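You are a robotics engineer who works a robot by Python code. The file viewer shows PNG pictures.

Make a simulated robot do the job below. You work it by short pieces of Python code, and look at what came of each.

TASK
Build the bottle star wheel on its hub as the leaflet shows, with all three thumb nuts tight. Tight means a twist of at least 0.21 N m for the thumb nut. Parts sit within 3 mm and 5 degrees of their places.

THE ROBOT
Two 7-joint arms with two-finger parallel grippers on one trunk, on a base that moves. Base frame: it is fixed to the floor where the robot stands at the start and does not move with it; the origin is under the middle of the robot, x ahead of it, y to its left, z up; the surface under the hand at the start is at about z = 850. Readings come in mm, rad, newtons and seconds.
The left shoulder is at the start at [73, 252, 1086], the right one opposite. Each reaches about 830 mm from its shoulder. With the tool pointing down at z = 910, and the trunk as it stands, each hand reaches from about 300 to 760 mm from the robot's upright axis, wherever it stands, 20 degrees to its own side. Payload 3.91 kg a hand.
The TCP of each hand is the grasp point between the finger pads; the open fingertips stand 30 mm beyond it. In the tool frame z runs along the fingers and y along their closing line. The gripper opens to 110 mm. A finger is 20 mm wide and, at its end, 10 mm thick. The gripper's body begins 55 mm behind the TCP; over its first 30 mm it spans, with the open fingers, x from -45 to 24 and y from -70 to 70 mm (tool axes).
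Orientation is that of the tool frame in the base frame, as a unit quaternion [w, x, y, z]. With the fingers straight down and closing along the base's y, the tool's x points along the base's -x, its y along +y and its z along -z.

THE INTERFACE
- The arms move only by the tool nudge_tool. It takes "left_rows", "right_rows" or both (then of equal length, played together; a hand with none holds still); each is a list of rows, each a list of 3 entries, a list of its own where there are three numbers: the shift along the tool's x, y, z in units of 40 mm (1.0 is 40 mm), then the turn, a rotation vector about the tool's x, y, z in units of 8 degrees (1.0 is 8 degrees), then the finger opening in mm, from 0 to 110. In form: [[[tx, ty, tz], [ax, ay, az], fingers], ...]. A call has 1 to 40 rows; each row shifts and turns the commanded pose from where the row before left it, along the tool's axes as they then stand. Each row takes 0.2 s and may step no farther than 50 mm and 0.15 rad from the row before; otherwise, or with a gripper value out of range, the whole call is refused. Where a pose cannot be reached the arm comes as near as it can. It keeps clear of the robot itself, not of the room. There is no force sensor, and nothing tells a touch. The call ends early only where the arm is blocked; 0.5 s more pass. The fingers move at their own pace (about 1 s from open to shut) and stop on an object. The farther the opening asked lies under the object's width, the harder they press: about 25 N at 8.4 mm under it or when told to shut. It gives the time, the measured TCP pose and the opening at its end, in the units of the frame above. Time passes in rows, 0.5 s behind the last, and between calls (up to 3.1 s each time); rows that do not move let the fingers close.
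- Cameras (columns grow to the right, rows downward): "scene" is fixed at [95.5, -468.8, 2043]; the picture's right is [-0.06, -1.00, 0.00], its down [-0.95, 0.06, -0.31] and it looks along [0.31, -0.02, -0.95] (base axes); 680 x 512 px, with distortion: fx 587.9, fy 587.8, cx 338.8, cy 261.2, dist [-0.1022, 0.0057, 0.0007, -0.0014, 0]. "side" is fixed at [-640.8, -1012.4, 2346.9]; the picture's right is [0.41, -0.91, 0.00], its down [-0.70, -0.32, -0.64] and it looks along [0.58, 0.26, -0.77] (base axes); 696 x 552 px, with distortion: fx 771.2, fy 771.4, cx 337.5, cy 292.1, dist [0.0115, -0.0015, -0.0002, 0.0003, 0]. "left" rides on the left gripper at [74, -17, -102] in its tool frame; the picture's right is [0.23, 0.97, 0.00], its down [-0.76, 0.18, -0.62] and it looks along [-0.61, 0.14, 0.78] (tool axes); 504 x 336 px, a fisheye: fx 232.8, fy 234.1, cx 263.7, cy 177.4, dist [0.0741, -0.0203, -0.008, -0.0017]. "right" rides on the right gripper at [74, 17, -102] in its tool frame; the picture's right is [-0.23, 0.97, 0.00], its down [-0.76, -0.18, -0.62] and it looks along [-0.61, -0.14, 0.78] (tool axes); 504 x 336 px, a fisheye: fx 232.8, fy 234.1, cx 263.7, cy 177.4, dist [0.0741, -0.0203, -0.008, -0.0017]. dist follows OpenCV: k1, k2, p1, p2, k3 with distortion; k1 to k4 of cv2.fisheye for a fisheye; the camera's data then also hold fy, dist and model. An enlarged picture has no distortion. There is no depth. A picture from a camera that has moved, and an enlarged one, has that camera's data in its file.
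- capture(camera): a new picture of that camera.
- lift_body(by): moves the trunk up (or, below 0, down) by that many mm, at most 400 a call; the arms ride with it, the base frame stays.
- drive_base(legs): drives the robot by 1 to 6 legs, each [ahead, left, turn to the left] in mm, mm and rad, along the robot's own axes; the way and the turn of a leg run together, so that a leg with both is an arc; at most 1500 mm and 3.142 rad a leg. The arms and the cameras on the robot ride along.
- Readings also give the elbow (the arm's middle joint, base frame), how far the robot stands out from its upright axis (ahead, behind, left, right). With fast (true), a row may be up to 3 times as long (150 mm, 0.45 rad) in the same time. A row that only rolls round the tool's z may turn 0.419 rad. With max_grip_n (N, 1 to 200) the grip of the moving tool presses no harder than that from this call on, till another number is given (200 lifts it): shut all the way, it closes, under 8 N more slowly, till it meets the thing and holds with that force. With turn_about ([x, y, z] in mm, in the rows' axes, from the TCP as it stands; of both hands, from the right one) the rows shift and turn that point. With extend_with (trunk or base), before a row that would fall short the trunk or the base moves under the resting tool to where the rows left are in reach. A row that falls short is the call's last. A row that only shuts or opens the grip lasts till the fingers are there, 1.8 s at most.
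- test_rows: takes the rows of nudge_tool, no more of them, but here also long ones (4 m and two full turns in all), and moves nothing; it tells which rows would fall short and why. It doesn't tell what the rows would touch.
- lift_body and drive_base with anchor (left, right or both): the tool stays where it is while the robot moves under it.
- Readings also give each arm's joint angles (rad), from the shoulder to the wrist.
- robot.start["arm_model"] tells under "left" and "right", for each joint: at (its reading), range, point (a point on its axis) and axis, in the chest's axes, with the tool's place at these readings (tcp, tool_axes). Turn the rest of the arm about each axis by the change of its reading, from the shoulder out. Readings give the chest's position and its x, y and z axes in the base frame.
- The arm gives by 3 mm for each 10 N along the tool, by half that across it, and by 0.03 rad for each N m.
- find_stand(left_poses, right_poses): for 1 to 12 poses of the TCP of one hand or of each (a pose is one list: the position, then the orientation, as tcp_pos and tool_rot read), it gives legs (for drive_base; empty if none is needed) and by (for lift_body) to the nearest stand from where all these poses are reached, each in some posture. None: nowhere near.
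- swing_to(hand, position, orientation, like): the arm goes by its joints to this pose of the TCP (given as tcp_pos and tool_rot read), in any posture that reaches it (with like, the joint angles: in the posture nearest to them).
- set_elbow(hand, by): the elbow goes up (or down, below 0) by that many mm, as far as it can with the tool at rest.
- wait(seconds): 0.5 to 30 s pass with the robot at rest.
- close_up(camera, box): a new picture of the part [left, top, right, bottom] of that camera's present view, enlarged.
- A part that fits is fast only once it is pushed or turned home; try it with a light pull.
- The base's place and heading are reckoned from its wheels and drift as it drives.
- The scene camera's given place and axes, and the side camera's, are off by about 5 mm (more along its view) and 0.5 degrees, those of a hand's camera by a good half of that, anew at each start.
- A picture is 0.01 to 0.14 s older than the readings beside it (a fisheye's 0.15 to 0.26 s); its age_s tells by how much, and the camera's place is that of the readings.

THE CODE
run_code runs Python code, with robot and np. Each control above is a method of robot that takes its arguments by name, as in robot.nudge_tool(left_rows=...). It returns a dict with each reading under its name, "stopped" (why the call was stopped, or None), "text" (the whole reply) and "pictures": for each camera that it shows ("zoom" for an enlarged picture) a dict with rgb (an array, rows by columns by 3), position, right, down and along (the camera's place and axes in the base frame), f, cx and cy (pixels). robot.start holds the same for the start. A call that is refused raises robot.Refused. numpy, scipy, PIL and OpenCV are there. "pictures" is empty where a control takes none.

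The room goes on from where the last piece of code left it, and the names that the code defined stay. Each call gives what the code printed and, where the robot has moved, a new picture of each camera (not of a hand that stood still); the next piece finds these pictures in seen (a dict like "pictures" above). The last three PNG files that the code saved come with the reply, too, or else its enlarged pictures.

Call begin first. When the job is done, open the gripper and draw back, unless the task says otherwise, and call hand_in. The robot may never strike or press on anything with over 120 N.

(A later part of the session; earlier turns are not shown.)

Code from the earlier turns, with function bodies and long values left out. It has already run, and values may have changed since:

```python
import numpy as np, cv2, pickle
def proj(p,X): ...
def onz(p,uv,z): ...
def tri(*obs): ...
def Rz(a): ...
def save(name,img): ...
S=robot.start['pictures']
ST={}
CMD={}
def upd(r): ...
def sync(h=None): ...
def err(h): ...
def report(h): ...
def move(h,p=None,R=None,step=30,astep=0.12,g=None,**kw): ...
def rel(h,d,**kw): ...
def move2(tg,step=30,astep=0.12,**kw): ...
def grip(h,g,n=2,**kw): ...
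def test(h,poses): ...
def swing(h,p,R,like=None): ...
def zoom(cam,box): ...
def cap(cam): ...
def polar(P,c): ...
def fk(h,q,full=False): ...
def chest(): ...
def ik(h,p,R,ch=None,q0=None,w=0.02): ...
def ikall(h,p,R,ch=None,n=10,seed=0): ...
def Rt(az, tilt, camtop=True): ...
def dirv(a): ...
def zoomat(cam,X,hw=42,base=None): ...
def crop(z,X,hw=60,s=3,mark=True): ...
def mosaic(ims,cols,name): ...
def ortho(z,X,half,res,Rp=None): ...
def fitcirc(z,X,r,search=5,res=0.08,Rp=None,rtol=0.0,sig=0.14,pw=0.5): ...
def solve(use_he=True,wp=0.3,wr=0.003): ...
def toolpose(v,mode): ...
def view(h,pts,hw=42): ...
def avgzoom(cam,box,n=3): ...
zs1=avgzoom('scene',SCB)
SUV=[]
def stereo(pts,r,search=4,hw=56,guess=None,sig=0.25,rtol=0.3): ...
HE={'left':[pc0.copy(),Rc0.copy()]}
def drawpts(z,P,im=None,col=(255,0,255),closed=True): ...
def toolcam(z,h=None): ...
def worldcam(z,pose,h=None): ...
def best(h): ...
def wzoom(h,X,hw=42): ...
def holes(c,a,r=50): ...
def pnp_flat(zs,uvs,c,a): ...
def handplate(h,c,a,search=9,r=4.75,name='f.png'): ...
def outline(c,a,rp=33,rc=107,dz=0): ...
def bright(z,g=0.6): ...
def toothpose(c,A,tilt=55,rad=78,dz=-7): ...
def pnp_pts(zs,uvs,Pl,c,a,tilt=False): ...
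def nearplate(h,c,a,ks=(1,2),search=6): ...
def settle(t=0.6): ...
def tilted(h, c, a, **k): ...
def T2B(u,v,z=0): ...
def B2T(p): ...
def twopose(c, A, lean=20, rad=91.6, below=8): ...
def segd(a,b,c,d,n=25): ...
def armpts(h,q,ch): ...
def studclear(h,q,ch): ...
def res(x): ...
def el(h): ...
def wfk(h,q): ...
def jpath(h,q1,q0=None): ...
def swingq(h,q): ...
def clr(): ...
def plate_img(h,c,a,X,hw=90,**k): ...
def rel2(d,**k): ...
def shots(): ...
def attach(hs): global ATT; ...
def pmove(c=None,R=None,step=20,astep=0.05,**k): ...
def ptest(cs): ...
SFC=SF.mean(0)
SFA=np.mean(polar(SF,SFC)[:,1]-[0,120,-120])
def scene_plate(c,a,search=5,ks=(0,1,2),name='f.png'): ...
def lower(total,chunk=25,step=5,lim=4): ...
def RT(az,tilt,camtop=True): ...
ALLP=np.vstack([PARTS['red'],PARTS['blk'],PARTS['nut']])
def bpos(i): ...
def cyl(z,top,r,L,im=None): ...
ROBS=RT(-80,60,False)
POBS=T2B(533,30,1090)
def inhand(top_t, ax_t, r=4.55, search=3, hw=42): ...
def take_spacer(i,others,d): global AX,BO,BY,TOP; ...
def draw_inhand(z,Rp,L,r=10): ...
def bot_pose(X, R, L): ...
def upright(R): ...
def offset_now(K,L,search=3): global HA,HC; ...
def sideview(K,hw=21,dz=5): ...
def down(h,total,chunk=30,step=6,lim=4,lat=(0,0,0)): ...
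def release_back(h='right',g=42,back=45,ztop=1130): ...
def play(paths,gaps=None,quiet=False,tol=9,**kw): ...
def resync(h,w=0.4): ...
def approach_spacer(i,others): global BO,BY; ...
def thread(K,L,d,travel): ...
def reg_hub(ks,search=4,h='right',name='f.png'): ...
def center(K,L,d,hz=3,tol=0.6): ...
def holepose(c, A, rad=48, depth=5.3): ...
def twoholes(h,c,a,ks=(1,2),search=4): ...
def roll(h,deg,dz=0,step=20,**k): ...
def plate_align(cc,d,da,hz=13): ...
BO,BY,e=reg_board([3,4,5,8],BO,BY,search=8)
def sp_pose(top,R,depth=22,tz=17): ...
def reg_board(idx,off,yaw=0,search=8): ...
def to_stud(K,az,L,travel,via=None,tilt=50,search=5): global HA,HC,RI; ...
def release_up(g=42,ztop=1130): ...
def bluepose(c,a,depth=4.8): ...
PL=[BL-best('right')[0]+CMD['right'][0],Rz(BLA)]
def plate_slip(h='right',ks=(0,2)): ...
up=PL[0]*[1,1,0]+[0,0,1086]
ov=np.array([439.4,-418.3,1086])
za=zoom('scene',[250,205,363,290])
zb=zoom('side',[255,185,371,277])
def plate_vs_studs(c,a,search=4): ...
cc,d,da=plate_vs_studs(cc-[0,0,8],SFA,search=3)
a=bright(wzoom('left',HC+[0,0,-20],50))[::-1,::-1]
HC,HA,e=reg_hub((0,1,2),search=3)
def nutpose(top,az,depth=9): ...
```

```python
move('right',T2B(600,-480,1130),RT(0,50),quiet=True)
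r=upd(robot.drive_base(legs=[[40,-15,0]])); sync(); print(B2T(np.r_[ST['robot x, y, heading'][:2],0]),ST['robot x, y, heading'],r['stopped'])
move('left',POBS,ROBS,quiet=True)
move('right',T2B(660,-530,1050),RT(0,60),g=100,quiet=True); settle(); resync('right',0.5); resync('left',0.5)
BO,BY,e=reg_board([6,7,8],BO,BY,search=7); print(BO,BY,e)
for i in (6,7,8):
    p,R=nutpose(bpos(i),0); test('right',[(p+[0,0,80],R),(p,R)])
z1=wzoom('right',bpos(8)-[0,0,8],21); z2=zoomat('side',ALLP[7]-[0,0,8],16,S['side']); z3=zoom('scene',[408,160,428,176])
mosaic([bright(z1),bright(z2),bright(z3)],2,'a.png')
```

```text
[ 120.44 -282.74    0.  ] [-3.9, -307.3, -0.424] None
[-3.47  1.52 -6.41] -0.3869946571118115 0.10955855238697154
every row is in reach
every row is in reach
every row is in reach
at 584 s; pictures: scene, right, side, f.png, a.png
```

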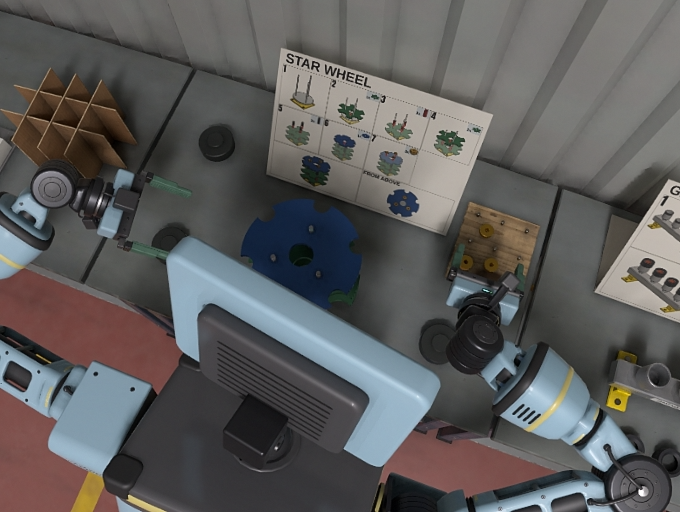

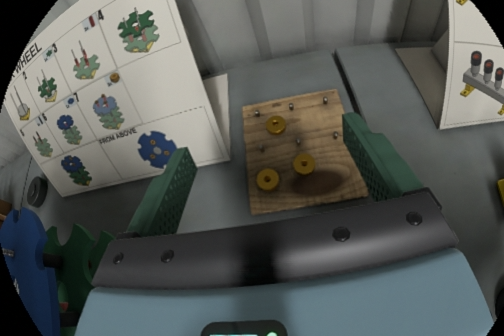

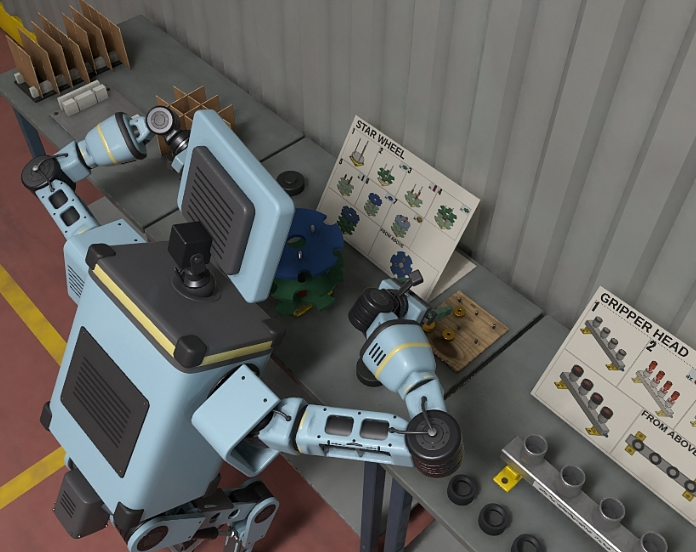

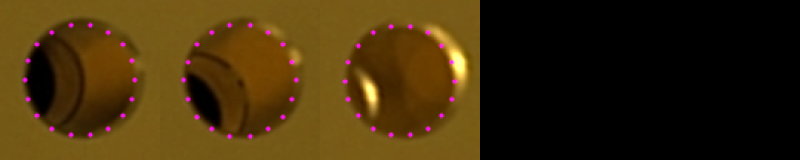

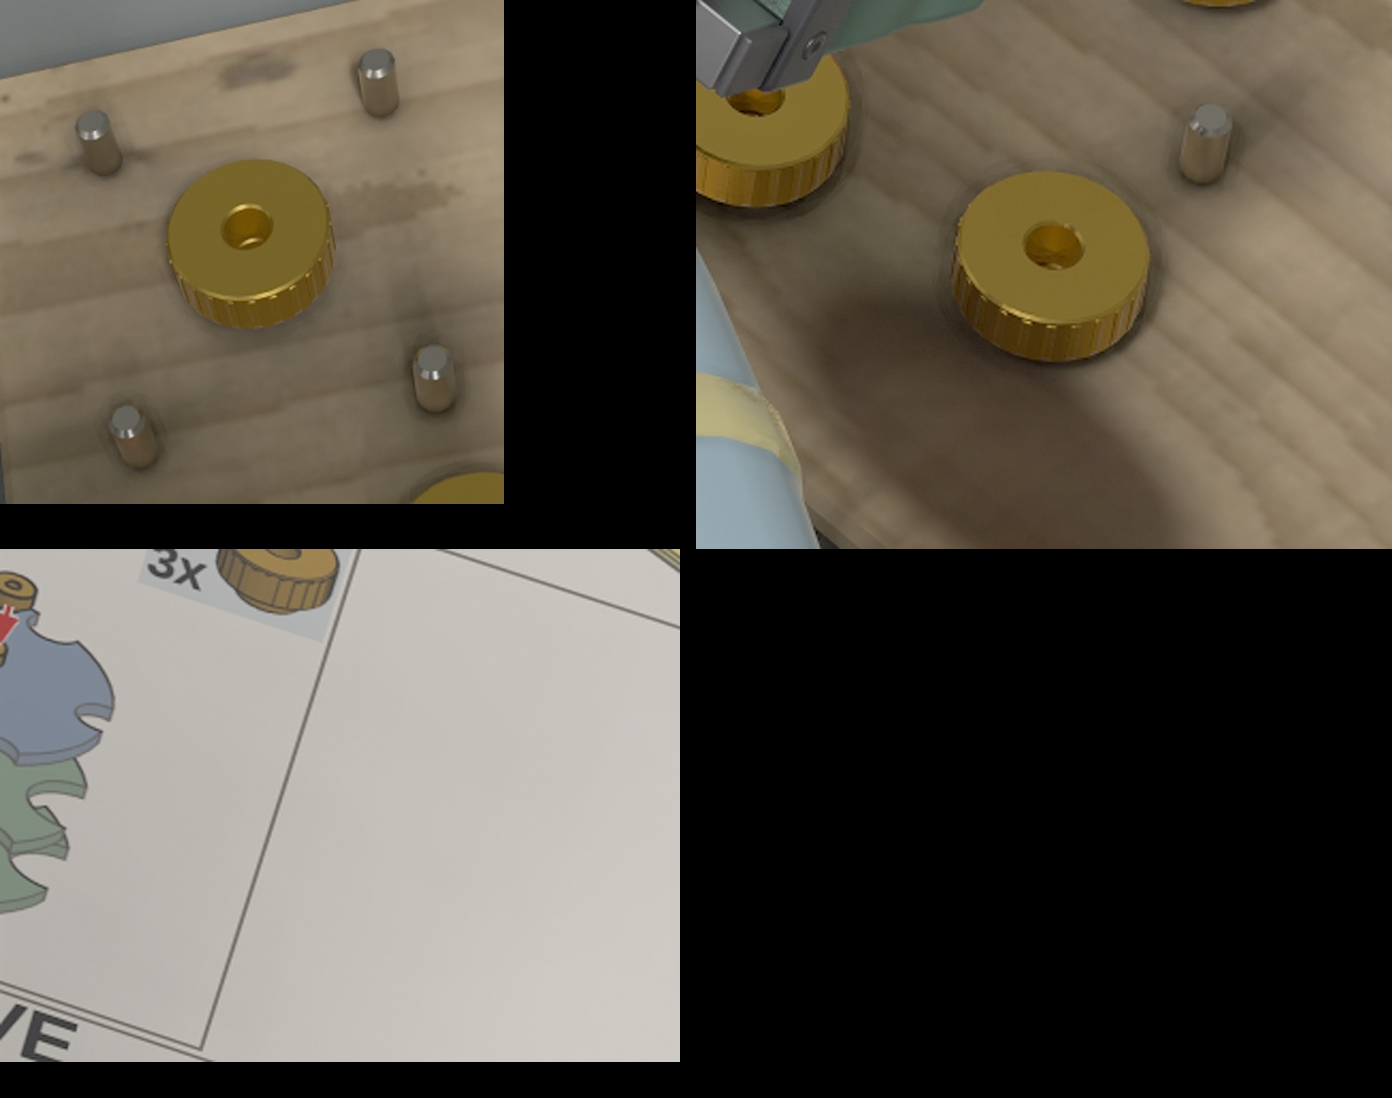

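```python
def take_nut(i,others,g=40):
    global BO,BY,TOP,AX
    p,R=nutpose(bpos(i),0,depth=10.3)
    move('right',p+[0,0,80],R,g=g,quiet=True); settle(); resync('right')
    BO,BY,e=reg_board(others,BO,BY,search=5); print(BO,BY,e)
    move('right',nutpose(bpos(i),0,depth=10.3)[0]+[0,0,16],R,step=12,quiet=True); settle(); resync('right',0.3)
    for it in range(3):
        BO,BY,e=reg_board([i] if it else others,BO,BY,search=3); d=nutpose(bpos(i),0,depth=10.3)[0]-best('right')[0]; print(BO,BY,e,'d',d)
        assert np.hypot(*d[:2])<4
        if it and np.abs(d).max()<0.7: break
        rel('right',d,step=4,quiet=True); settle()
    BO,BY,e=reg_board([i],BO,BY,search=3); p,R=best('right')
    TOP=R.T@(bpos(i)-p); AX=np.array([0,0,-1.]); print('before',TOP)
    grip('right',0,n=3,quiet=True); settle()
    T1,f1,z,Rp=inhand(TOP,AX); print('closed',T1,f1['r'],ST['right_finger_gap'])
    rel('right',[0,0,24],step=4,quiet=True); rel('right',[0,0,50],step=20,quiet=True); settle()
    T2,f2,z,Rp=inhand(T1,AX); print('lifted',T2,f2['r'],ST['right_finger_gap']); TOP=T2
    im=drawpts(z,[TOP+0.4*AX+14.5*(Rp@dirv(t)) for t in range(0,360,15)],bright(z)); save('b.png',im)
take_nut(6,[6,7,8])
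```

```text
[-3.97  1.15 -6.59] -0.3201431200800014 0.25111212847058084
[-3.86  1.24 -7.35] -0.31194608446969835 0.2783512119516587 d [  0.21  -0.15 -15.32]
r 4.469778470555266
[-5.04  1.84 -7.35] -0.31194608446969835 0.0 d [-1.23  0.48 -0.56]
r 4.8220264354849585
[-5.19  1.92 -7.35] -0.31194608446969835 0.0 d [-0.41  0.71 -0.38]
r 4.822404603919303
before [ 0.32 -0.85 19.99]
closed [ 1.04  0.28 19.99] 4.452026867224359 28.6
lifted [ 0.66  0.09 19.99] 4.8073545744245125 28.6
at 598 s; pictures: scene, right, side, f.png, b.png
```

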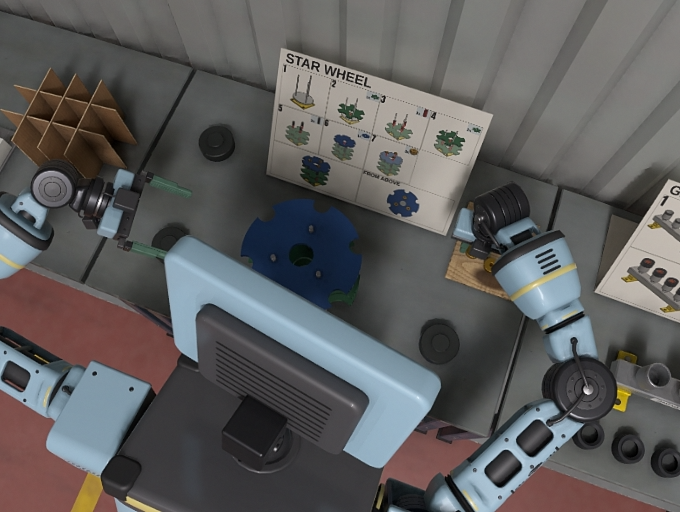

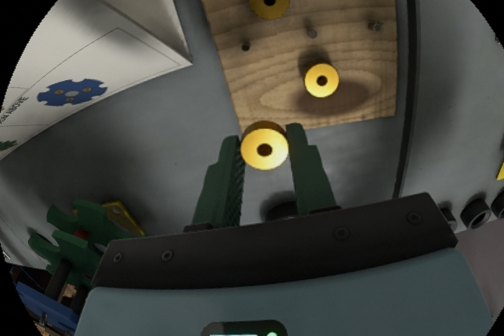

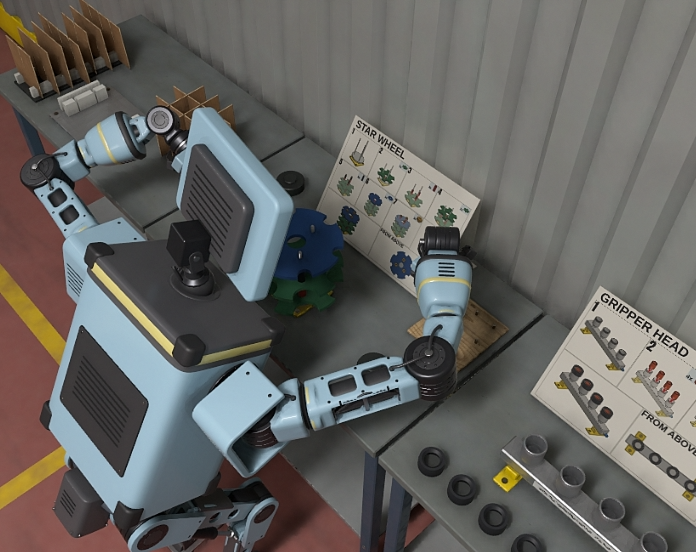

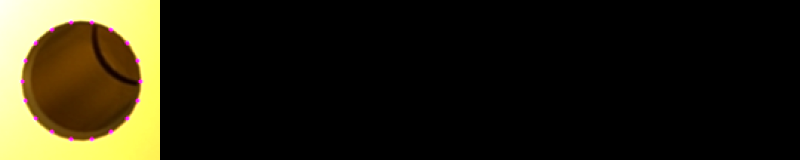

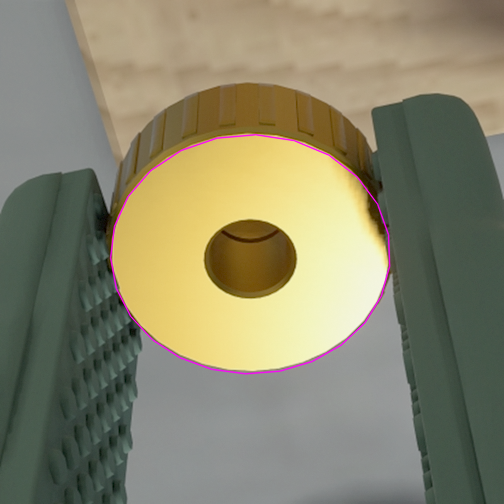

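```python
TOP=TOP+(HE['right'][0]-TOP)*0.39/(TOP[2]-HE['right'][0][2]); print(TOP)
L=17.0; K=1; HA0=-24.2; HZ0=1053.
RI=RT(10,0); p,R=bot_pose(holes(HC,HA)[K]+[0,0,25],RI,L)
way=[(CMD['right'][0]*[1,1,0]+[0,0,1000],CMD['right'][1]),(T2B(650,-450,p[2]),R),(p,R)]
t=test('right',way+[(p-[0,0,45],R)]); assert 'every' in t['text']
for a,b in way: move('right',a,b,quiet=True)
settle(); resync('right'); report('right')
HC,HA,e=reg_hub([0,2],search=5); print(HC,HA)
move('right',*bot_pose(holes(HC,HA)[K]+[0,0,6],RI,L),step=10); settle()
d=offset_now(K,L); zv=wzoom('left',holes(HC,HA)[K]+[0,0,5],21); save('a.png',bright(zv)[::-1,::-1])
```

```text
[ 0.89  0.14 19.6 ]
every row is in reach
right p [ 435.9 -370.8 1116.1] err [ 1.36 -1.06  1.48] aerr [ 0.14 -0.02  0.01] gap 28.6 J [ 2.61 -0.15 -1.5   1.23 -1.09  1.72  1.26] stop None
[ 437.98 -419.11 1052.68] -24.454167456343622
right p [ 434.3 -368.2 1098.3] err [1.99 0.79 3.02] aerr [ 0.23 -0.03 -0.09] gap 28.6 J [ 2.59 -0.14 -1.51  1.29 -1.1   1.68  1.29] stop None
hub [ 439.87 -419.01 1051.71] -24.43 bottom - stud [-0.87  0.42  8.48] table [-0.96  0.03  8.48]
at 605 s; pictures: scene, right, side, f.png, a.png
```

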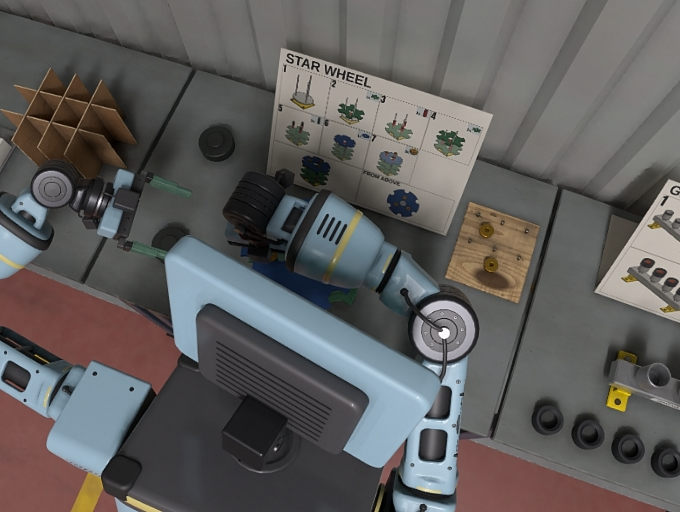

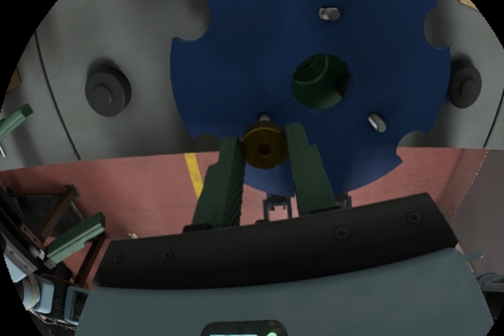

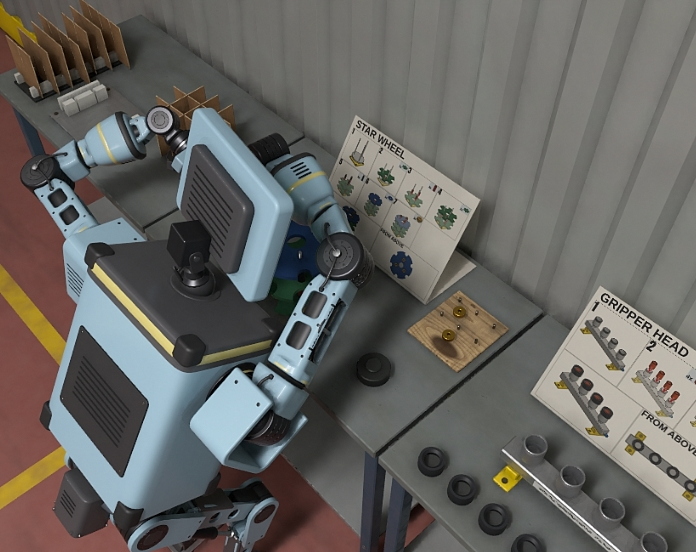

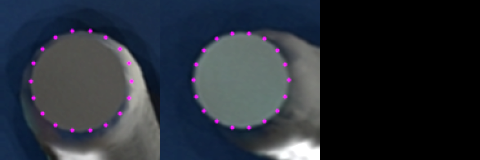

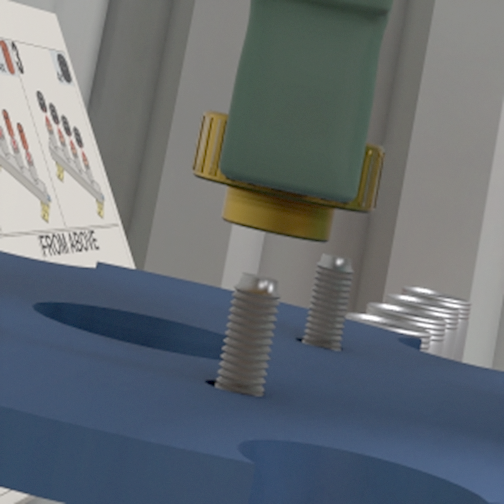

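```python
def spin_path(h,X,deg,dz=0,step=20,p0=None,R0=None):
    # turn the tool about the upright line through X; deg>0 is clockwise seen from above
    p,R=CMD[h] if p0 is None else (p0,R0); n=max(1,int(np.ceil(abs(deg)/step))); X=np.array(X,float)
    return [(X+Rz(-deg*j/n)@(p-X)+[0,0,dz*j/n],Rz(-deg*j/n)@R) for j in range(1,n+1)]
def nut_axis(): return CMD['right'][0]+CMD['right'][1]@TOP
pa=spin_path('right',nut_axis(),-230); pb=spin_path('right',nut_axis(),320,-20,p0=pa[-1][0],R0=pa[-1][1])
t=test('right',pa+pb); assert 'every' in t['text']
play({'right':pa}); settle()
d=offset_now(K,L); d=center(K,L,d,hz=2.5,tol=0.5)
save('a.png',sideview(K))
```

```text
every row is in reach
right p [ 435.1 -370.  1096.4] err [ 1.15 -1.07  1.12] aerr [ 0.04 -0.11  0.16] gap 28.6 J [ 2.47 -0.15 -1.36  1.29 -1.26  1.8  -2.68] stop None
hub [ 438.89 -418.96 1052.88] -24.26 bottom - stud [-0.14 -0.71  6.46] table [ 0.16 -0.7   6.46]
hub [ 438.54 -419.42 1053.05] -24.24 bottom - stud [0.23 1.21 2.26] table [-0.28  1.2   2.26]
hub [ 438.21 -419.03 1052.92] -24.22 bottom - stud [ 0.18 -0.32  1.96] table [ 0.29 -0.22  1.96]
at 611 s; pictures: scene, right, side, f.png, a.png
```

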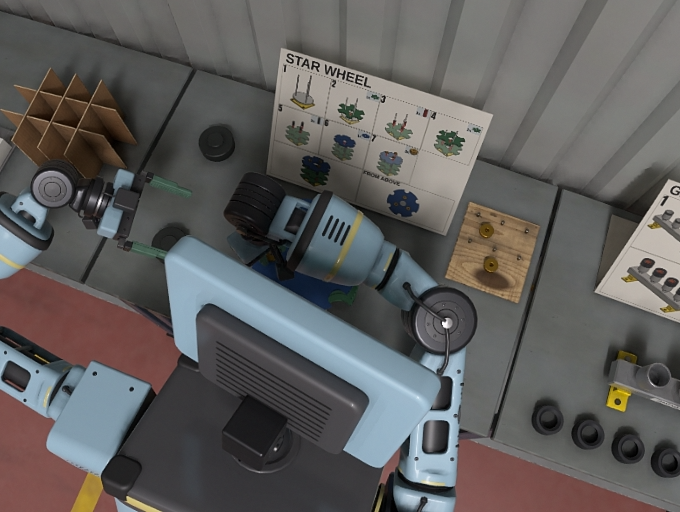

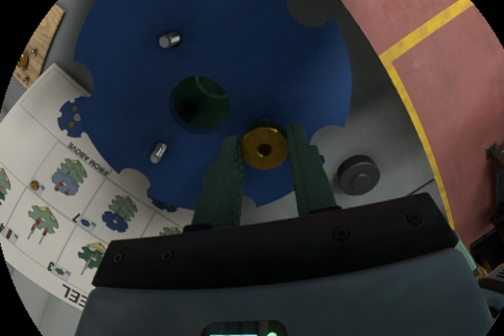

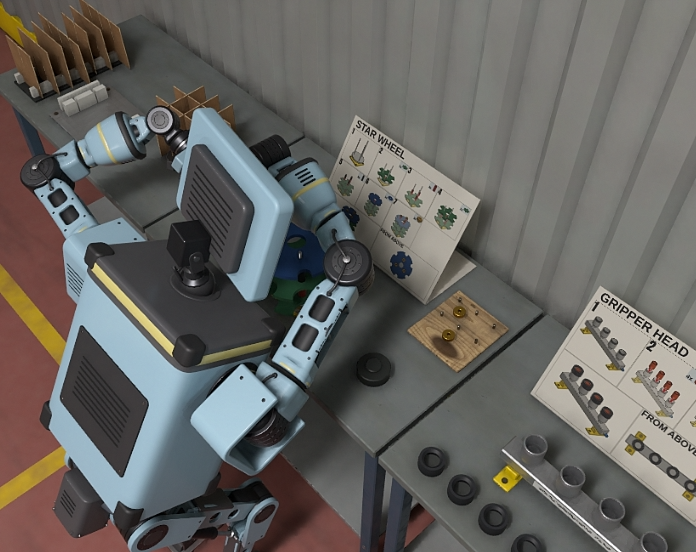

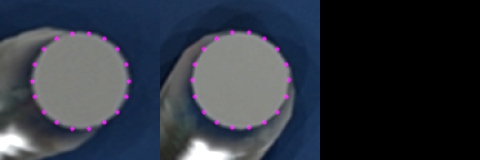

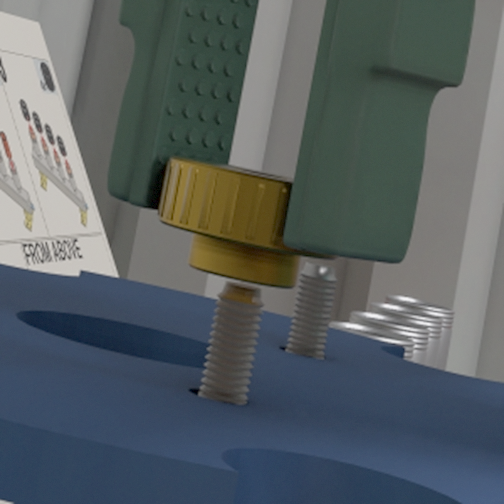

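```python
HA0=-24.27
def seek(K,n=6,stepz=2):
    global d
    z0=d[2]; c0=CMD['right'][0][2]
    for j in range(n):
        rel('right',[0,0,-stepz],step=1,quiet=True); settle(); d=offset_now(K,L)
        lag=(d[2]-z0)-(CMD['right'][0][2]-c0); print('   lag',round(lag,2),'err z',err('right')[0][2].round(1))
        if lag>1.8: break
    T2,f2,z,Rp=inhand(TOP,AX,r=4.8); print('shift in hand',T2-TOP)
seek(K); save('a.png',sideview(K))
```

```text
hub [ 437.87 -418.99 1053.53] -24.25 bottom - stud [ 0.14 -0.22 -0.45] table [ 0.22 -0.14 -0.45]
   lag -0.4 err z 0.2
hub [ 438.27 -418.69 1053.05] -24.26 bottom - stud [-0.11 -0.8  -1.82] table [ 0.22 -0.78 -1.82]
   lag 0.23 err z 0.5
hub [ 438.64 -418.92 1053.33] -24.25 bottom - stud [-0.37 -0.82 -4.4 ] table [-0.01 -0.89 -4.4 ]
   lag -0.35 err z -0.1
hub [ 438.52 -418.6  1052.65] -24.24 bottom - stud [-0.34 -0.84 -5.62] table [ 0.03 -0.91 -5.62]
   lag 0.42 err z 0.1
hub [ 438.34 -418.71 1053.29] -24.25 bottom - stud [-0.31 -0.83 -7.86] table [ 0.05 -0.89 -7.86]
   lag 0.18 err z 0.9
hub [ 438.61 -418.51 1052.83] -24.26 bottom - stud [-0.35 -0.78 -9.65] table [-0.   -0.85 -9.65]
   lag 0.4 err z 0.4
shift in hand [-0.09 -0.07  0.  ]
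at 619 s; pictures: scene, right, side, f.png, a.png
```

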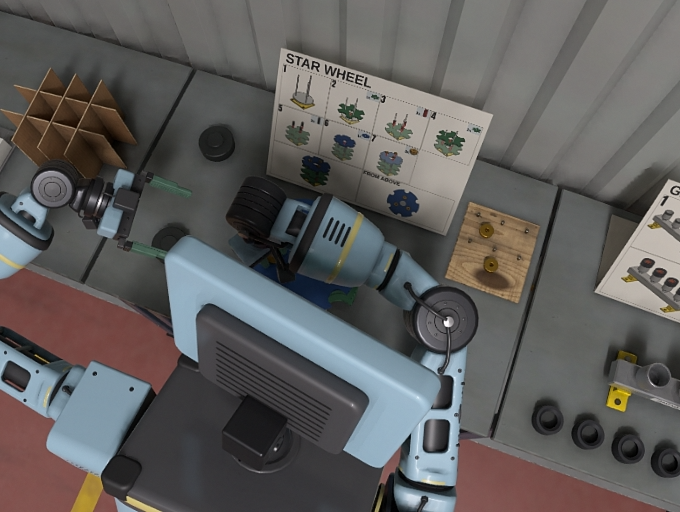

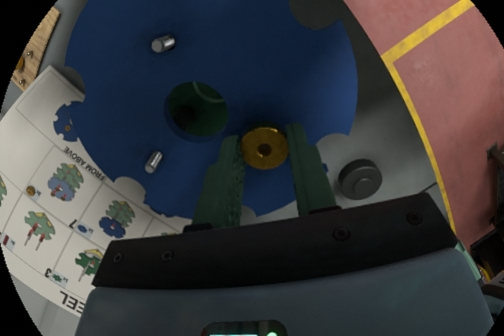

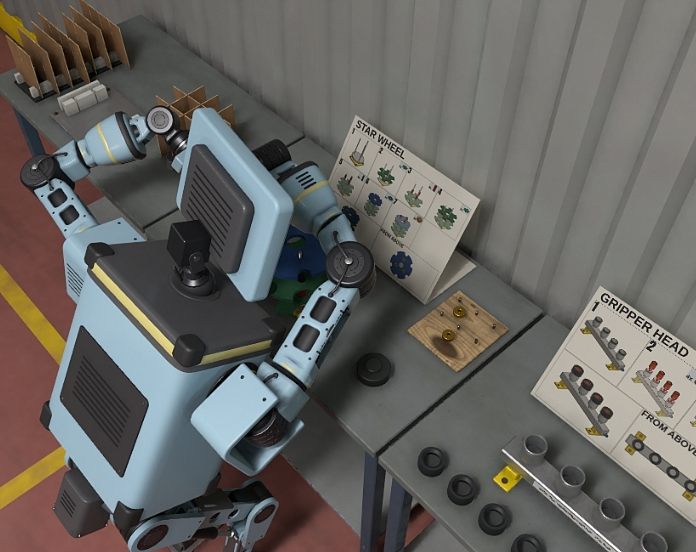

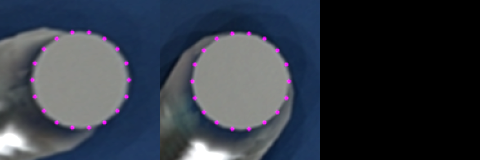

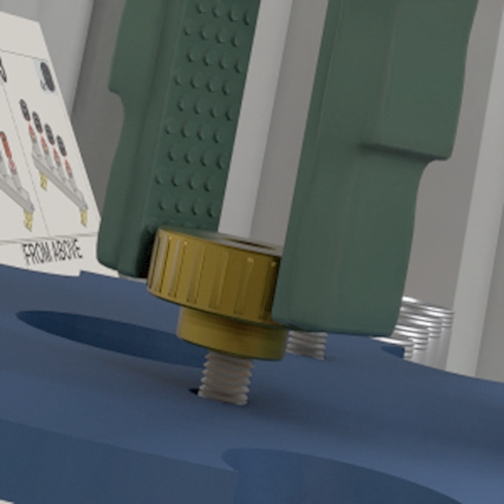

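```python
rel('right',-d*[.7,.7,0],quiet=True); seek(K,n=5,stepz=1.5); save('a.png',sideview(K))
```

```text
hub [ 438.74 -418.   1053.53] -24.23 bottom - stud [ -0.08   0.13 -11.2 ] table [ -0.12   0.09 -11.2 ]
   lag -0.05 err z 1.7
hub [ 438.93 -418.48 1052.67] -24.16 bottom - stud [ -0.62  -0.3  -12.39] table [ -0.45  -0.52 -12.39]
   lag 0.26 err z 0.6
hub [ 438.98 -418.59 1051.74] -24.15 bottom - stud [ -0.73  -0.23 -12.21] table [ -0.58  -0.51 -12.21]
   lag 1.94 err z 2.1
shift in hand [-0.17 -0.01  0.  ]
at 623 s; pictures: scene, side, f.png, a.png
```

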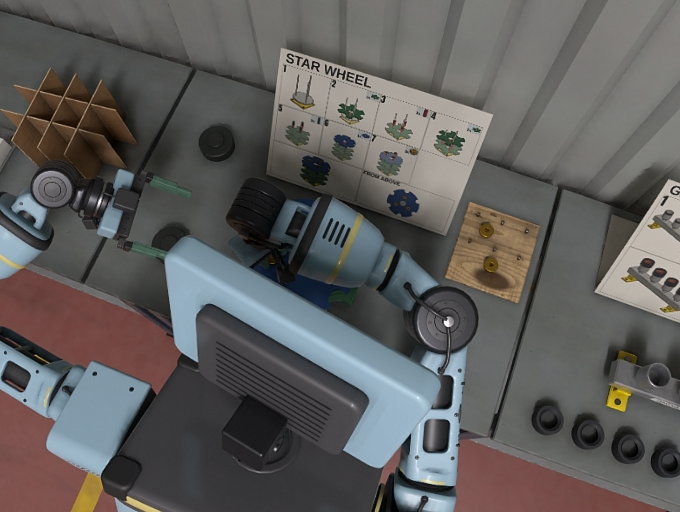

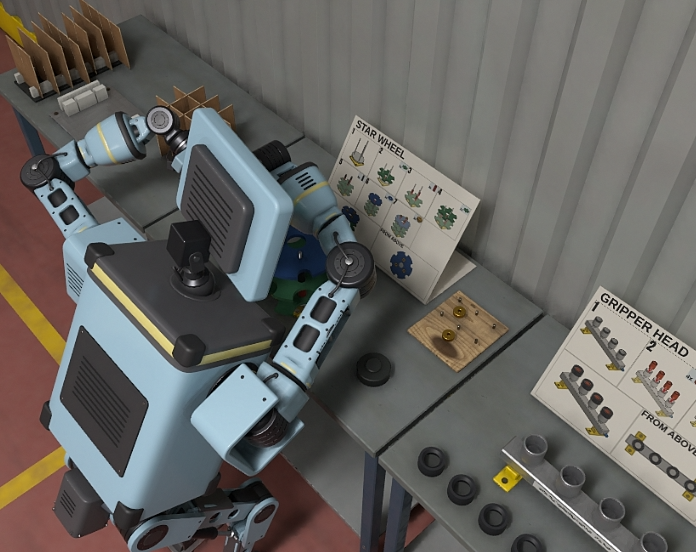

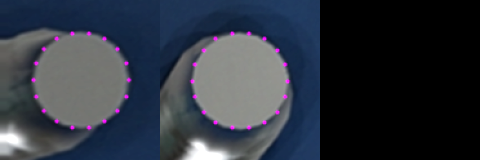

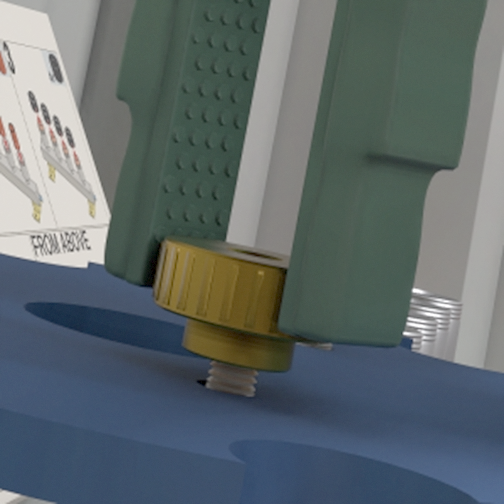

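```python
rel('right',-d*[.6,.6,0],quiet=True)
def fixedside(K,hw=21):
    return bright(zoom('left',SIDEBOX[K]))[::-1,::-1]
SIDEBOX={}
for k in range(3):
    uv=proj(worldcam(dict(S['left'],cam='left'),best('left')),holes(HC,HA)[k]+[0,0,-5]); SIDEBOX[k]=[uv[0]-16,uv[1]-16,uv[0]+16,uv[1]+16]
a=fixedside(K)
play({'right':spin_path('right',nut_axis(),310,-0.6,step=12)}); settle()
d=offset_now(K,L); T2,f2,z,Rp=inhand(TOP,AX,r=4.8); print('shift in hand',T2-TOP)
mosaic([a,fixedside(K)],2,'a.png')
```

```text
right p [ 433.9 -368.  1075.7] err [-0.05  0.23  1.24] aerr [ 0.08 -0.08 -0.17] gap 27.2 J [ 2.72 -0.15 -1.73  1.32 -0.92  1.5   2.62] stop None
hub [ 439.3  -418.45 1052.31] -24.99 bottom - stud [ -1.19  -0.29 -13.83] table [ -0.98  -0.74 -13.83]
shift in hand [ 0.86 -0.01  0.  ]
at 630 s; pictures: scene, right, side, f.png, a.png
```

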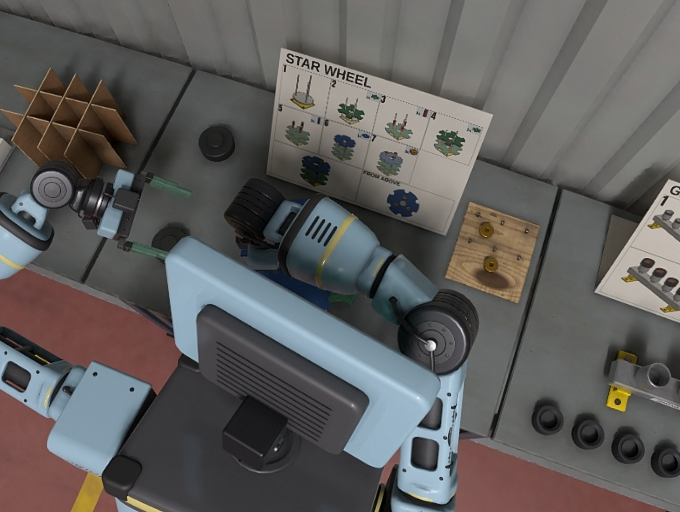

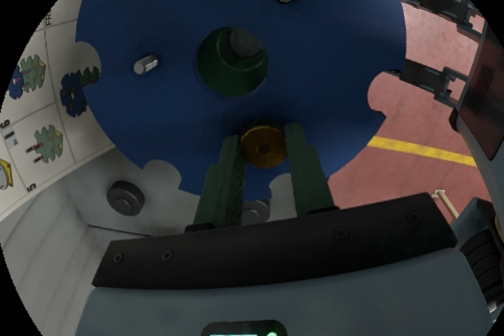

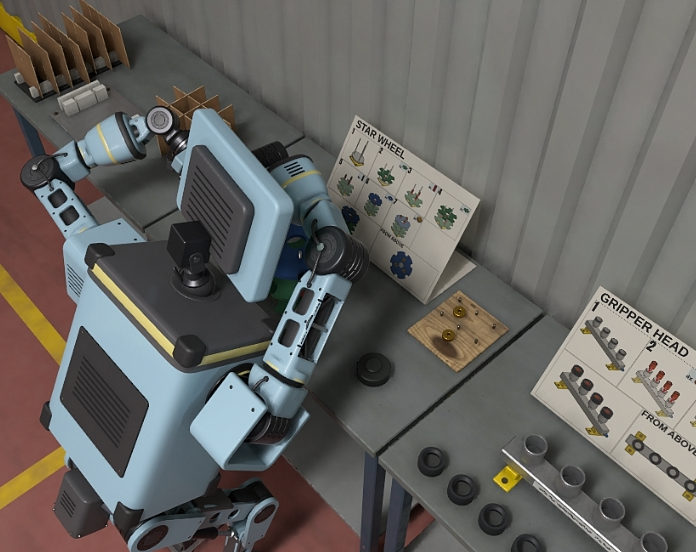

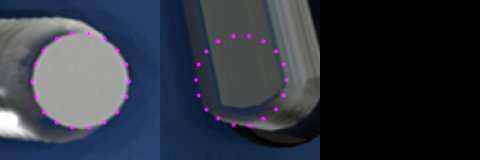

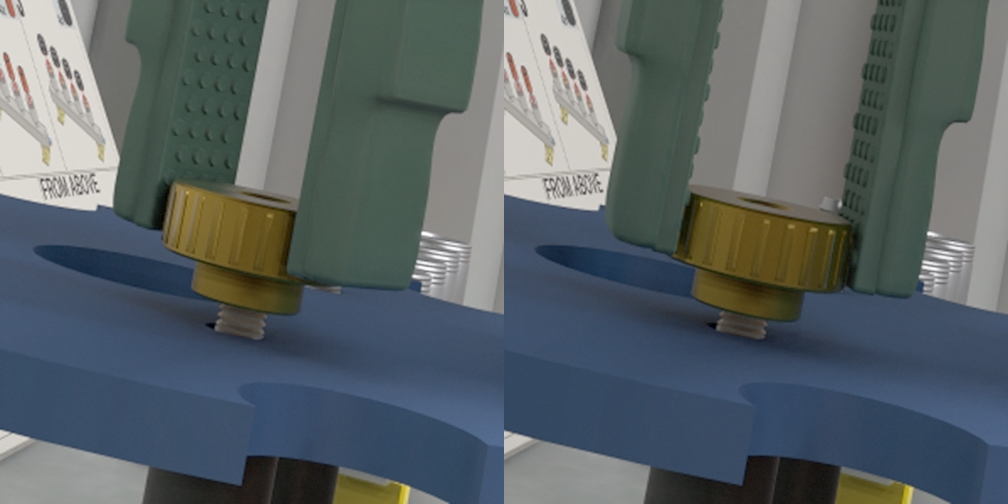

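```python
a=fixedside(K)
rel('right',[0,0,3.5],step=1); settle(); b=fixedside(K)
rel('right',[0,0,-2.5],step=1,quiet=True)
mosaic([a,b],2,'b.png')
grip('right',40,n=3,quiet=True)
play({'right':spin_path('right',nut_axis(),-310,0,step=22)}); settle()
def nut_in_tool(zt=19.6,search=2.5):
    T,f,z,Rp=inhand(np.array([0.5,0.1,zt]),AX,r=4.8,search=search); return T,f
T,f=nut_in_tool(); print(T,f['r']); d=offset_now(K,L)
mosaic([fixedside(K),f['vis']],2,'a.png')
```

```text
right p [ 433.9 -368.  1075.7] err [-0.05  0.23 -2.26] aerr [ 0.16 -0.17 -0.17] gap 27.2 J [ 2.72 -0.14 -1.73  1.33 -0.92  1.5   2.62] stop None
right p [ 435.8 -366.8 1078.7] err [1.25 1.91 3.24] aerr [0.07 0.14 0.42] gap 40.0 J [ 2.41 -0.15 -1.36  1.32 -1.31  1.8  -2.67] stop None
[ 2.83  0.54 19.6 ] 4.712916680055239
hub [ 438.49 -418.33 1052.83] -24.44 bottom - stud [  0.68   0.45 -12.4 ] table [  0.44   0.68 -12.4 ]
at 637 s; pictures: scene, right, side, b.png, f.png, a.png
```

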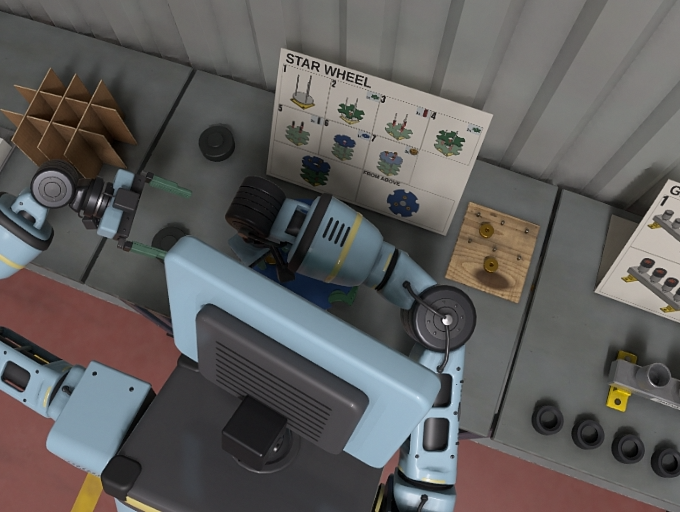

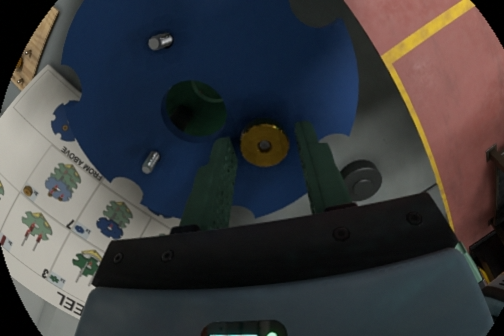

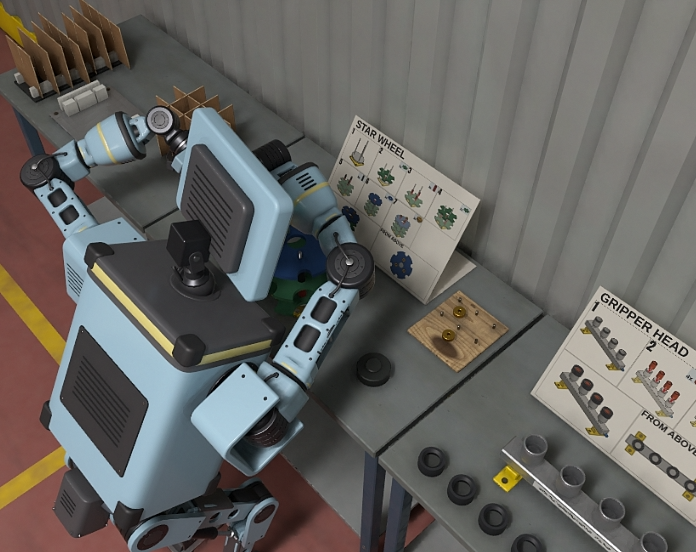

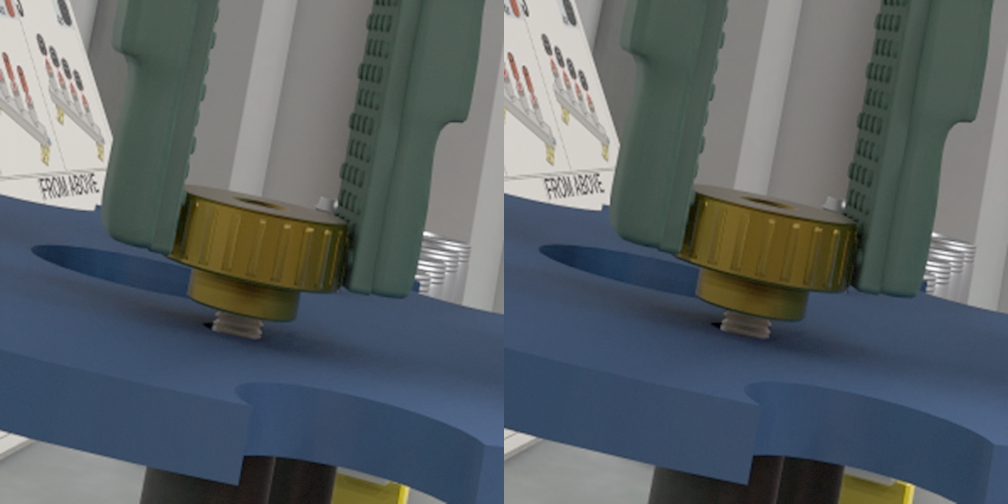

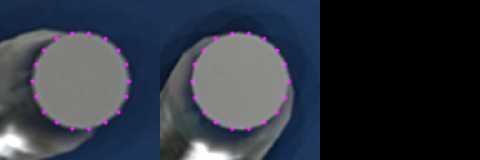

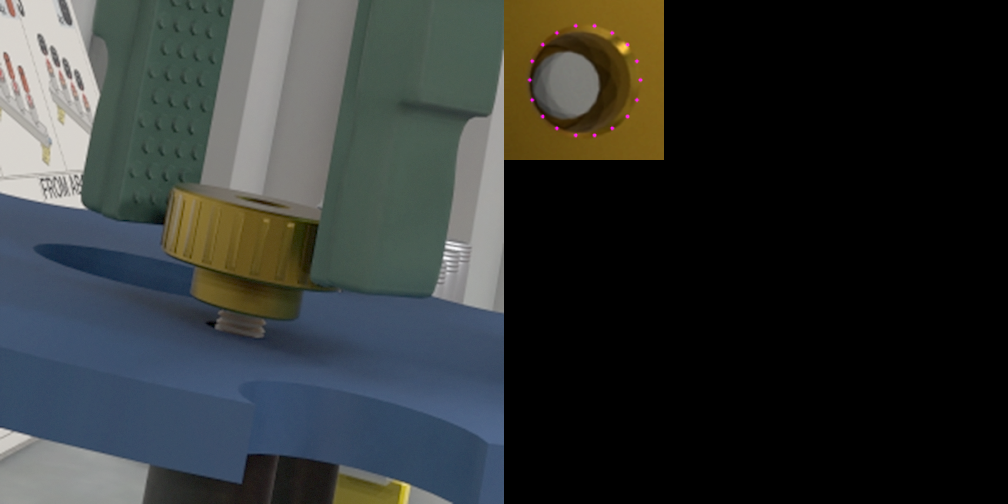

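```python
def recentre(K,dn,tol=0.45):
    # bring the tool axis onto the stud, fingertips 10.4 mm under the nut's top
    global HC,HA
    for it in range(3):
        HC,HA,e=reg_hub([k for k in range(3) if k!=K],search=3)
        p,R=best('right'); want=holes(HC,HA)[K]+[0,0,17+dn+19.6]; d=want-p
        if np.hypot(*d[:2])<tol and abs(d[2])<0.8: break
        if it<2: rel('right',d*0.9,step=2,quiet=True); settle()
    return d
def stroke(K,dn,deg=310,force=10,pitch=1.25):
    d=recentre(K,dn)
    grip('right',0,n=3,quiet=True,max_grip_n=force); g0=ST['right_finger_gap']
    play({'right':spin_path('right',CMD['right'][0],deg,-pitch*deg/360,step=14)},quiet=True); settle()
    e1=err('right'); g1=ST['right_finger_gap']; im=fixedside(K)
    grip('right',40,n=3,quiet=True,max_grip_n=200)
    play({'right':spin_path('right',CMD['right'][0],-deg,0,step=22)},quiet=True); settle()
    print('centre',d,'gap',g0,g1,'err',*e1); return im
dn=-13.2; ims=[]
for j in range(3):
    ims.append(stroke(K,dn)); dn-=1.08
mosaic(ims,3,'a.png')
```

```text
centre [ 0.09 -0.13  0.72] gap 27.9 27.4 err [0.02 0.3  2.27] [-0.17 -0.16 -0.25]
centre [-0.33  0.21  0.16] gap 28.1 27.5 err [0.21 1.87 1.64] [ 0.23 -0.25  0.24]
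centre [-0.1   0.27 -0.36] gap 28.1 27.6 err [ 0.08 -0.87  3.58] [-0.24  0.09 -0.33]
at 678 s; pictures: scene, side, f.png, a.png
```

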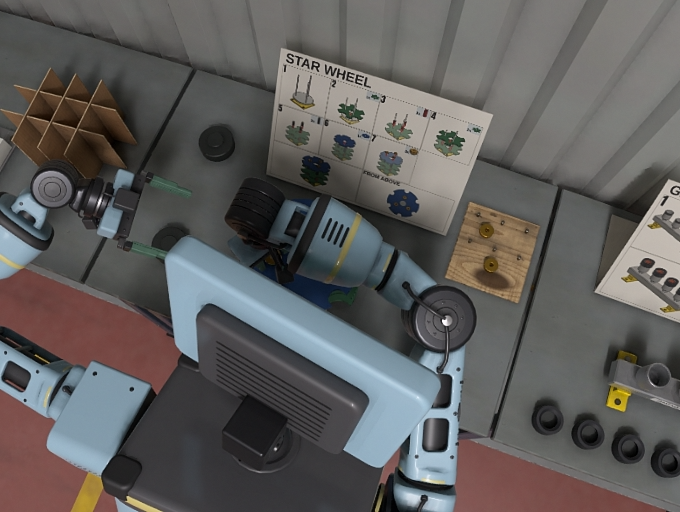

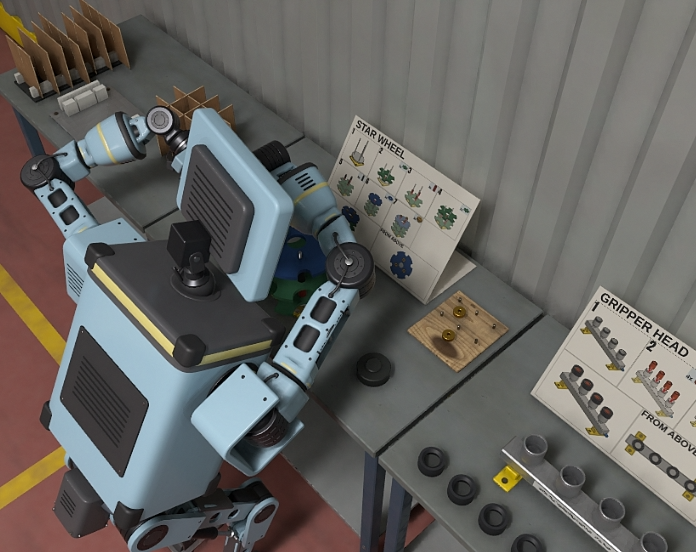

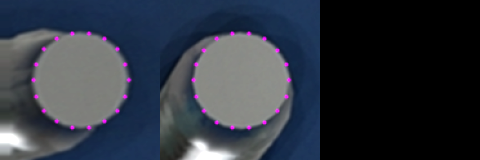

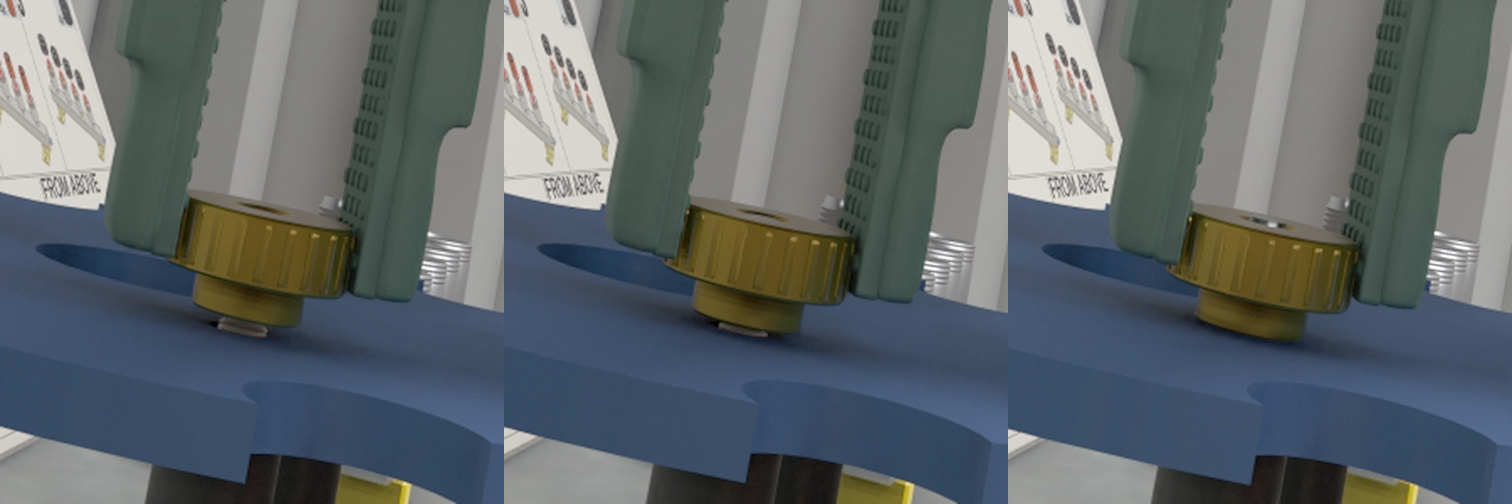

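```python
def ribs(zt=19.6):
    T,f,z,Rp=inhand(np.array([0.3,0.1,zt]),AX,r=4.8,search=2.5)
    th=np.radians(np.arange(-60,60,0.25)); hs=np.linspace(2.0,8.5,40)
    P=T+15*np.stack([np.cos(th),np.sin(th),0*th],1)[None]+hs[:,None,None]*np.array([0,0,1.])
    uv=proj(z,P.reshape(-1,3)).reshape(40,-1,2).astype(np.float32)
    im=cv2.remap(z['rgb'],uv[...,0],uv[...,1],cv2.INTER_CUBIC); return np.clip(im*(150/im.mean()*0.6),0,255).astype(np.uint8),T
def yaw_lag(K):
    # clockwise lag of the tool behind its command, by camera, in degrees (plus a constant)
    global HC
    pose=CMD['right']; ks=[k for k in range(3) if k!=K]; P=holes(HC*[1,1,0]+[0,0,HZ0],HA0)[ks]
    b=worldcam(dict(S['right'],cam='right'),pose); uvs=proj(b,P)
    if (uvs[:,1]<12).any(): return np.nan
    zs=[worldcam(zoomat('right',X,42,b),pose) for X in P]; fs=[fitcirc(z,X,3.0,search=4,rtol=0.2) for z,X in zip(zs,P)]
    x,e=pnp_pts(zs,[f['uv'] for f in fs],[50*dirv(120*k) for k in ks],HC,HA0); return HA0-x[3]
dn=-16.9; print(recentre(K,dn)); print('free',yaw_lag(K))
grip('right',0,n=3,quiet=True,max_grip_n=10); settle(); rows=[ribs()[0]]; print('closed',yaw_lag(K))
for j in range(8):
    play({'right':spin_path('right',CMD['right'][0],22,-0.05,step=8)},quiet=True); settle()
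    im,T=ribs(); rows.append(im); print(22*(j+1),'lag',round(yaw_lag(K),2),'aerr z',err('right')[1][2].round(2),'gap',ST['right_finger_gap'],T)
save('b.png',cv2.resize(np.vstack(rows),None,fx=2,fy=1.5)); save('a.png',fixedside(K))
```

```text
[ 0.02 -0.08  0.53]
free -0.0841679524892811
closed 0.30049420404414207
22 lag -0.07 aerr z 0.16 gap 28.0 [ 0.47  0.14 19.6 ]
44 lag 2.93 aerr z 0.35 gap 28.0 [ 0.49  0.16 19.6 ]
66 lag 0.68 aerr z -0.11 gap 27.6 [ 1.16  0.19 19.6 ]
88 lag 3.54 aerr z 0.21 gap 27.6 [ 1.18  0.21 19.6 ]
110 lag 3.65 aerr z 0.38 gap 27.6 [ 1.22  0.2  19.6 ]
132 lag -1.78 aerr z 0.05 gap 27.6 [ 1.34  0.27 19.6 ]
154 lag -3.08 aerr z 0.22 gap 27.6 [ 1.39  0.21 19.6 ]
176 lag -4.35 aerr z 0.3 gap 27.6 [ 1.67  0.07 19.6 ]
at 694 s; pictures: scene, right, side, f.png, b.png, a.png
```

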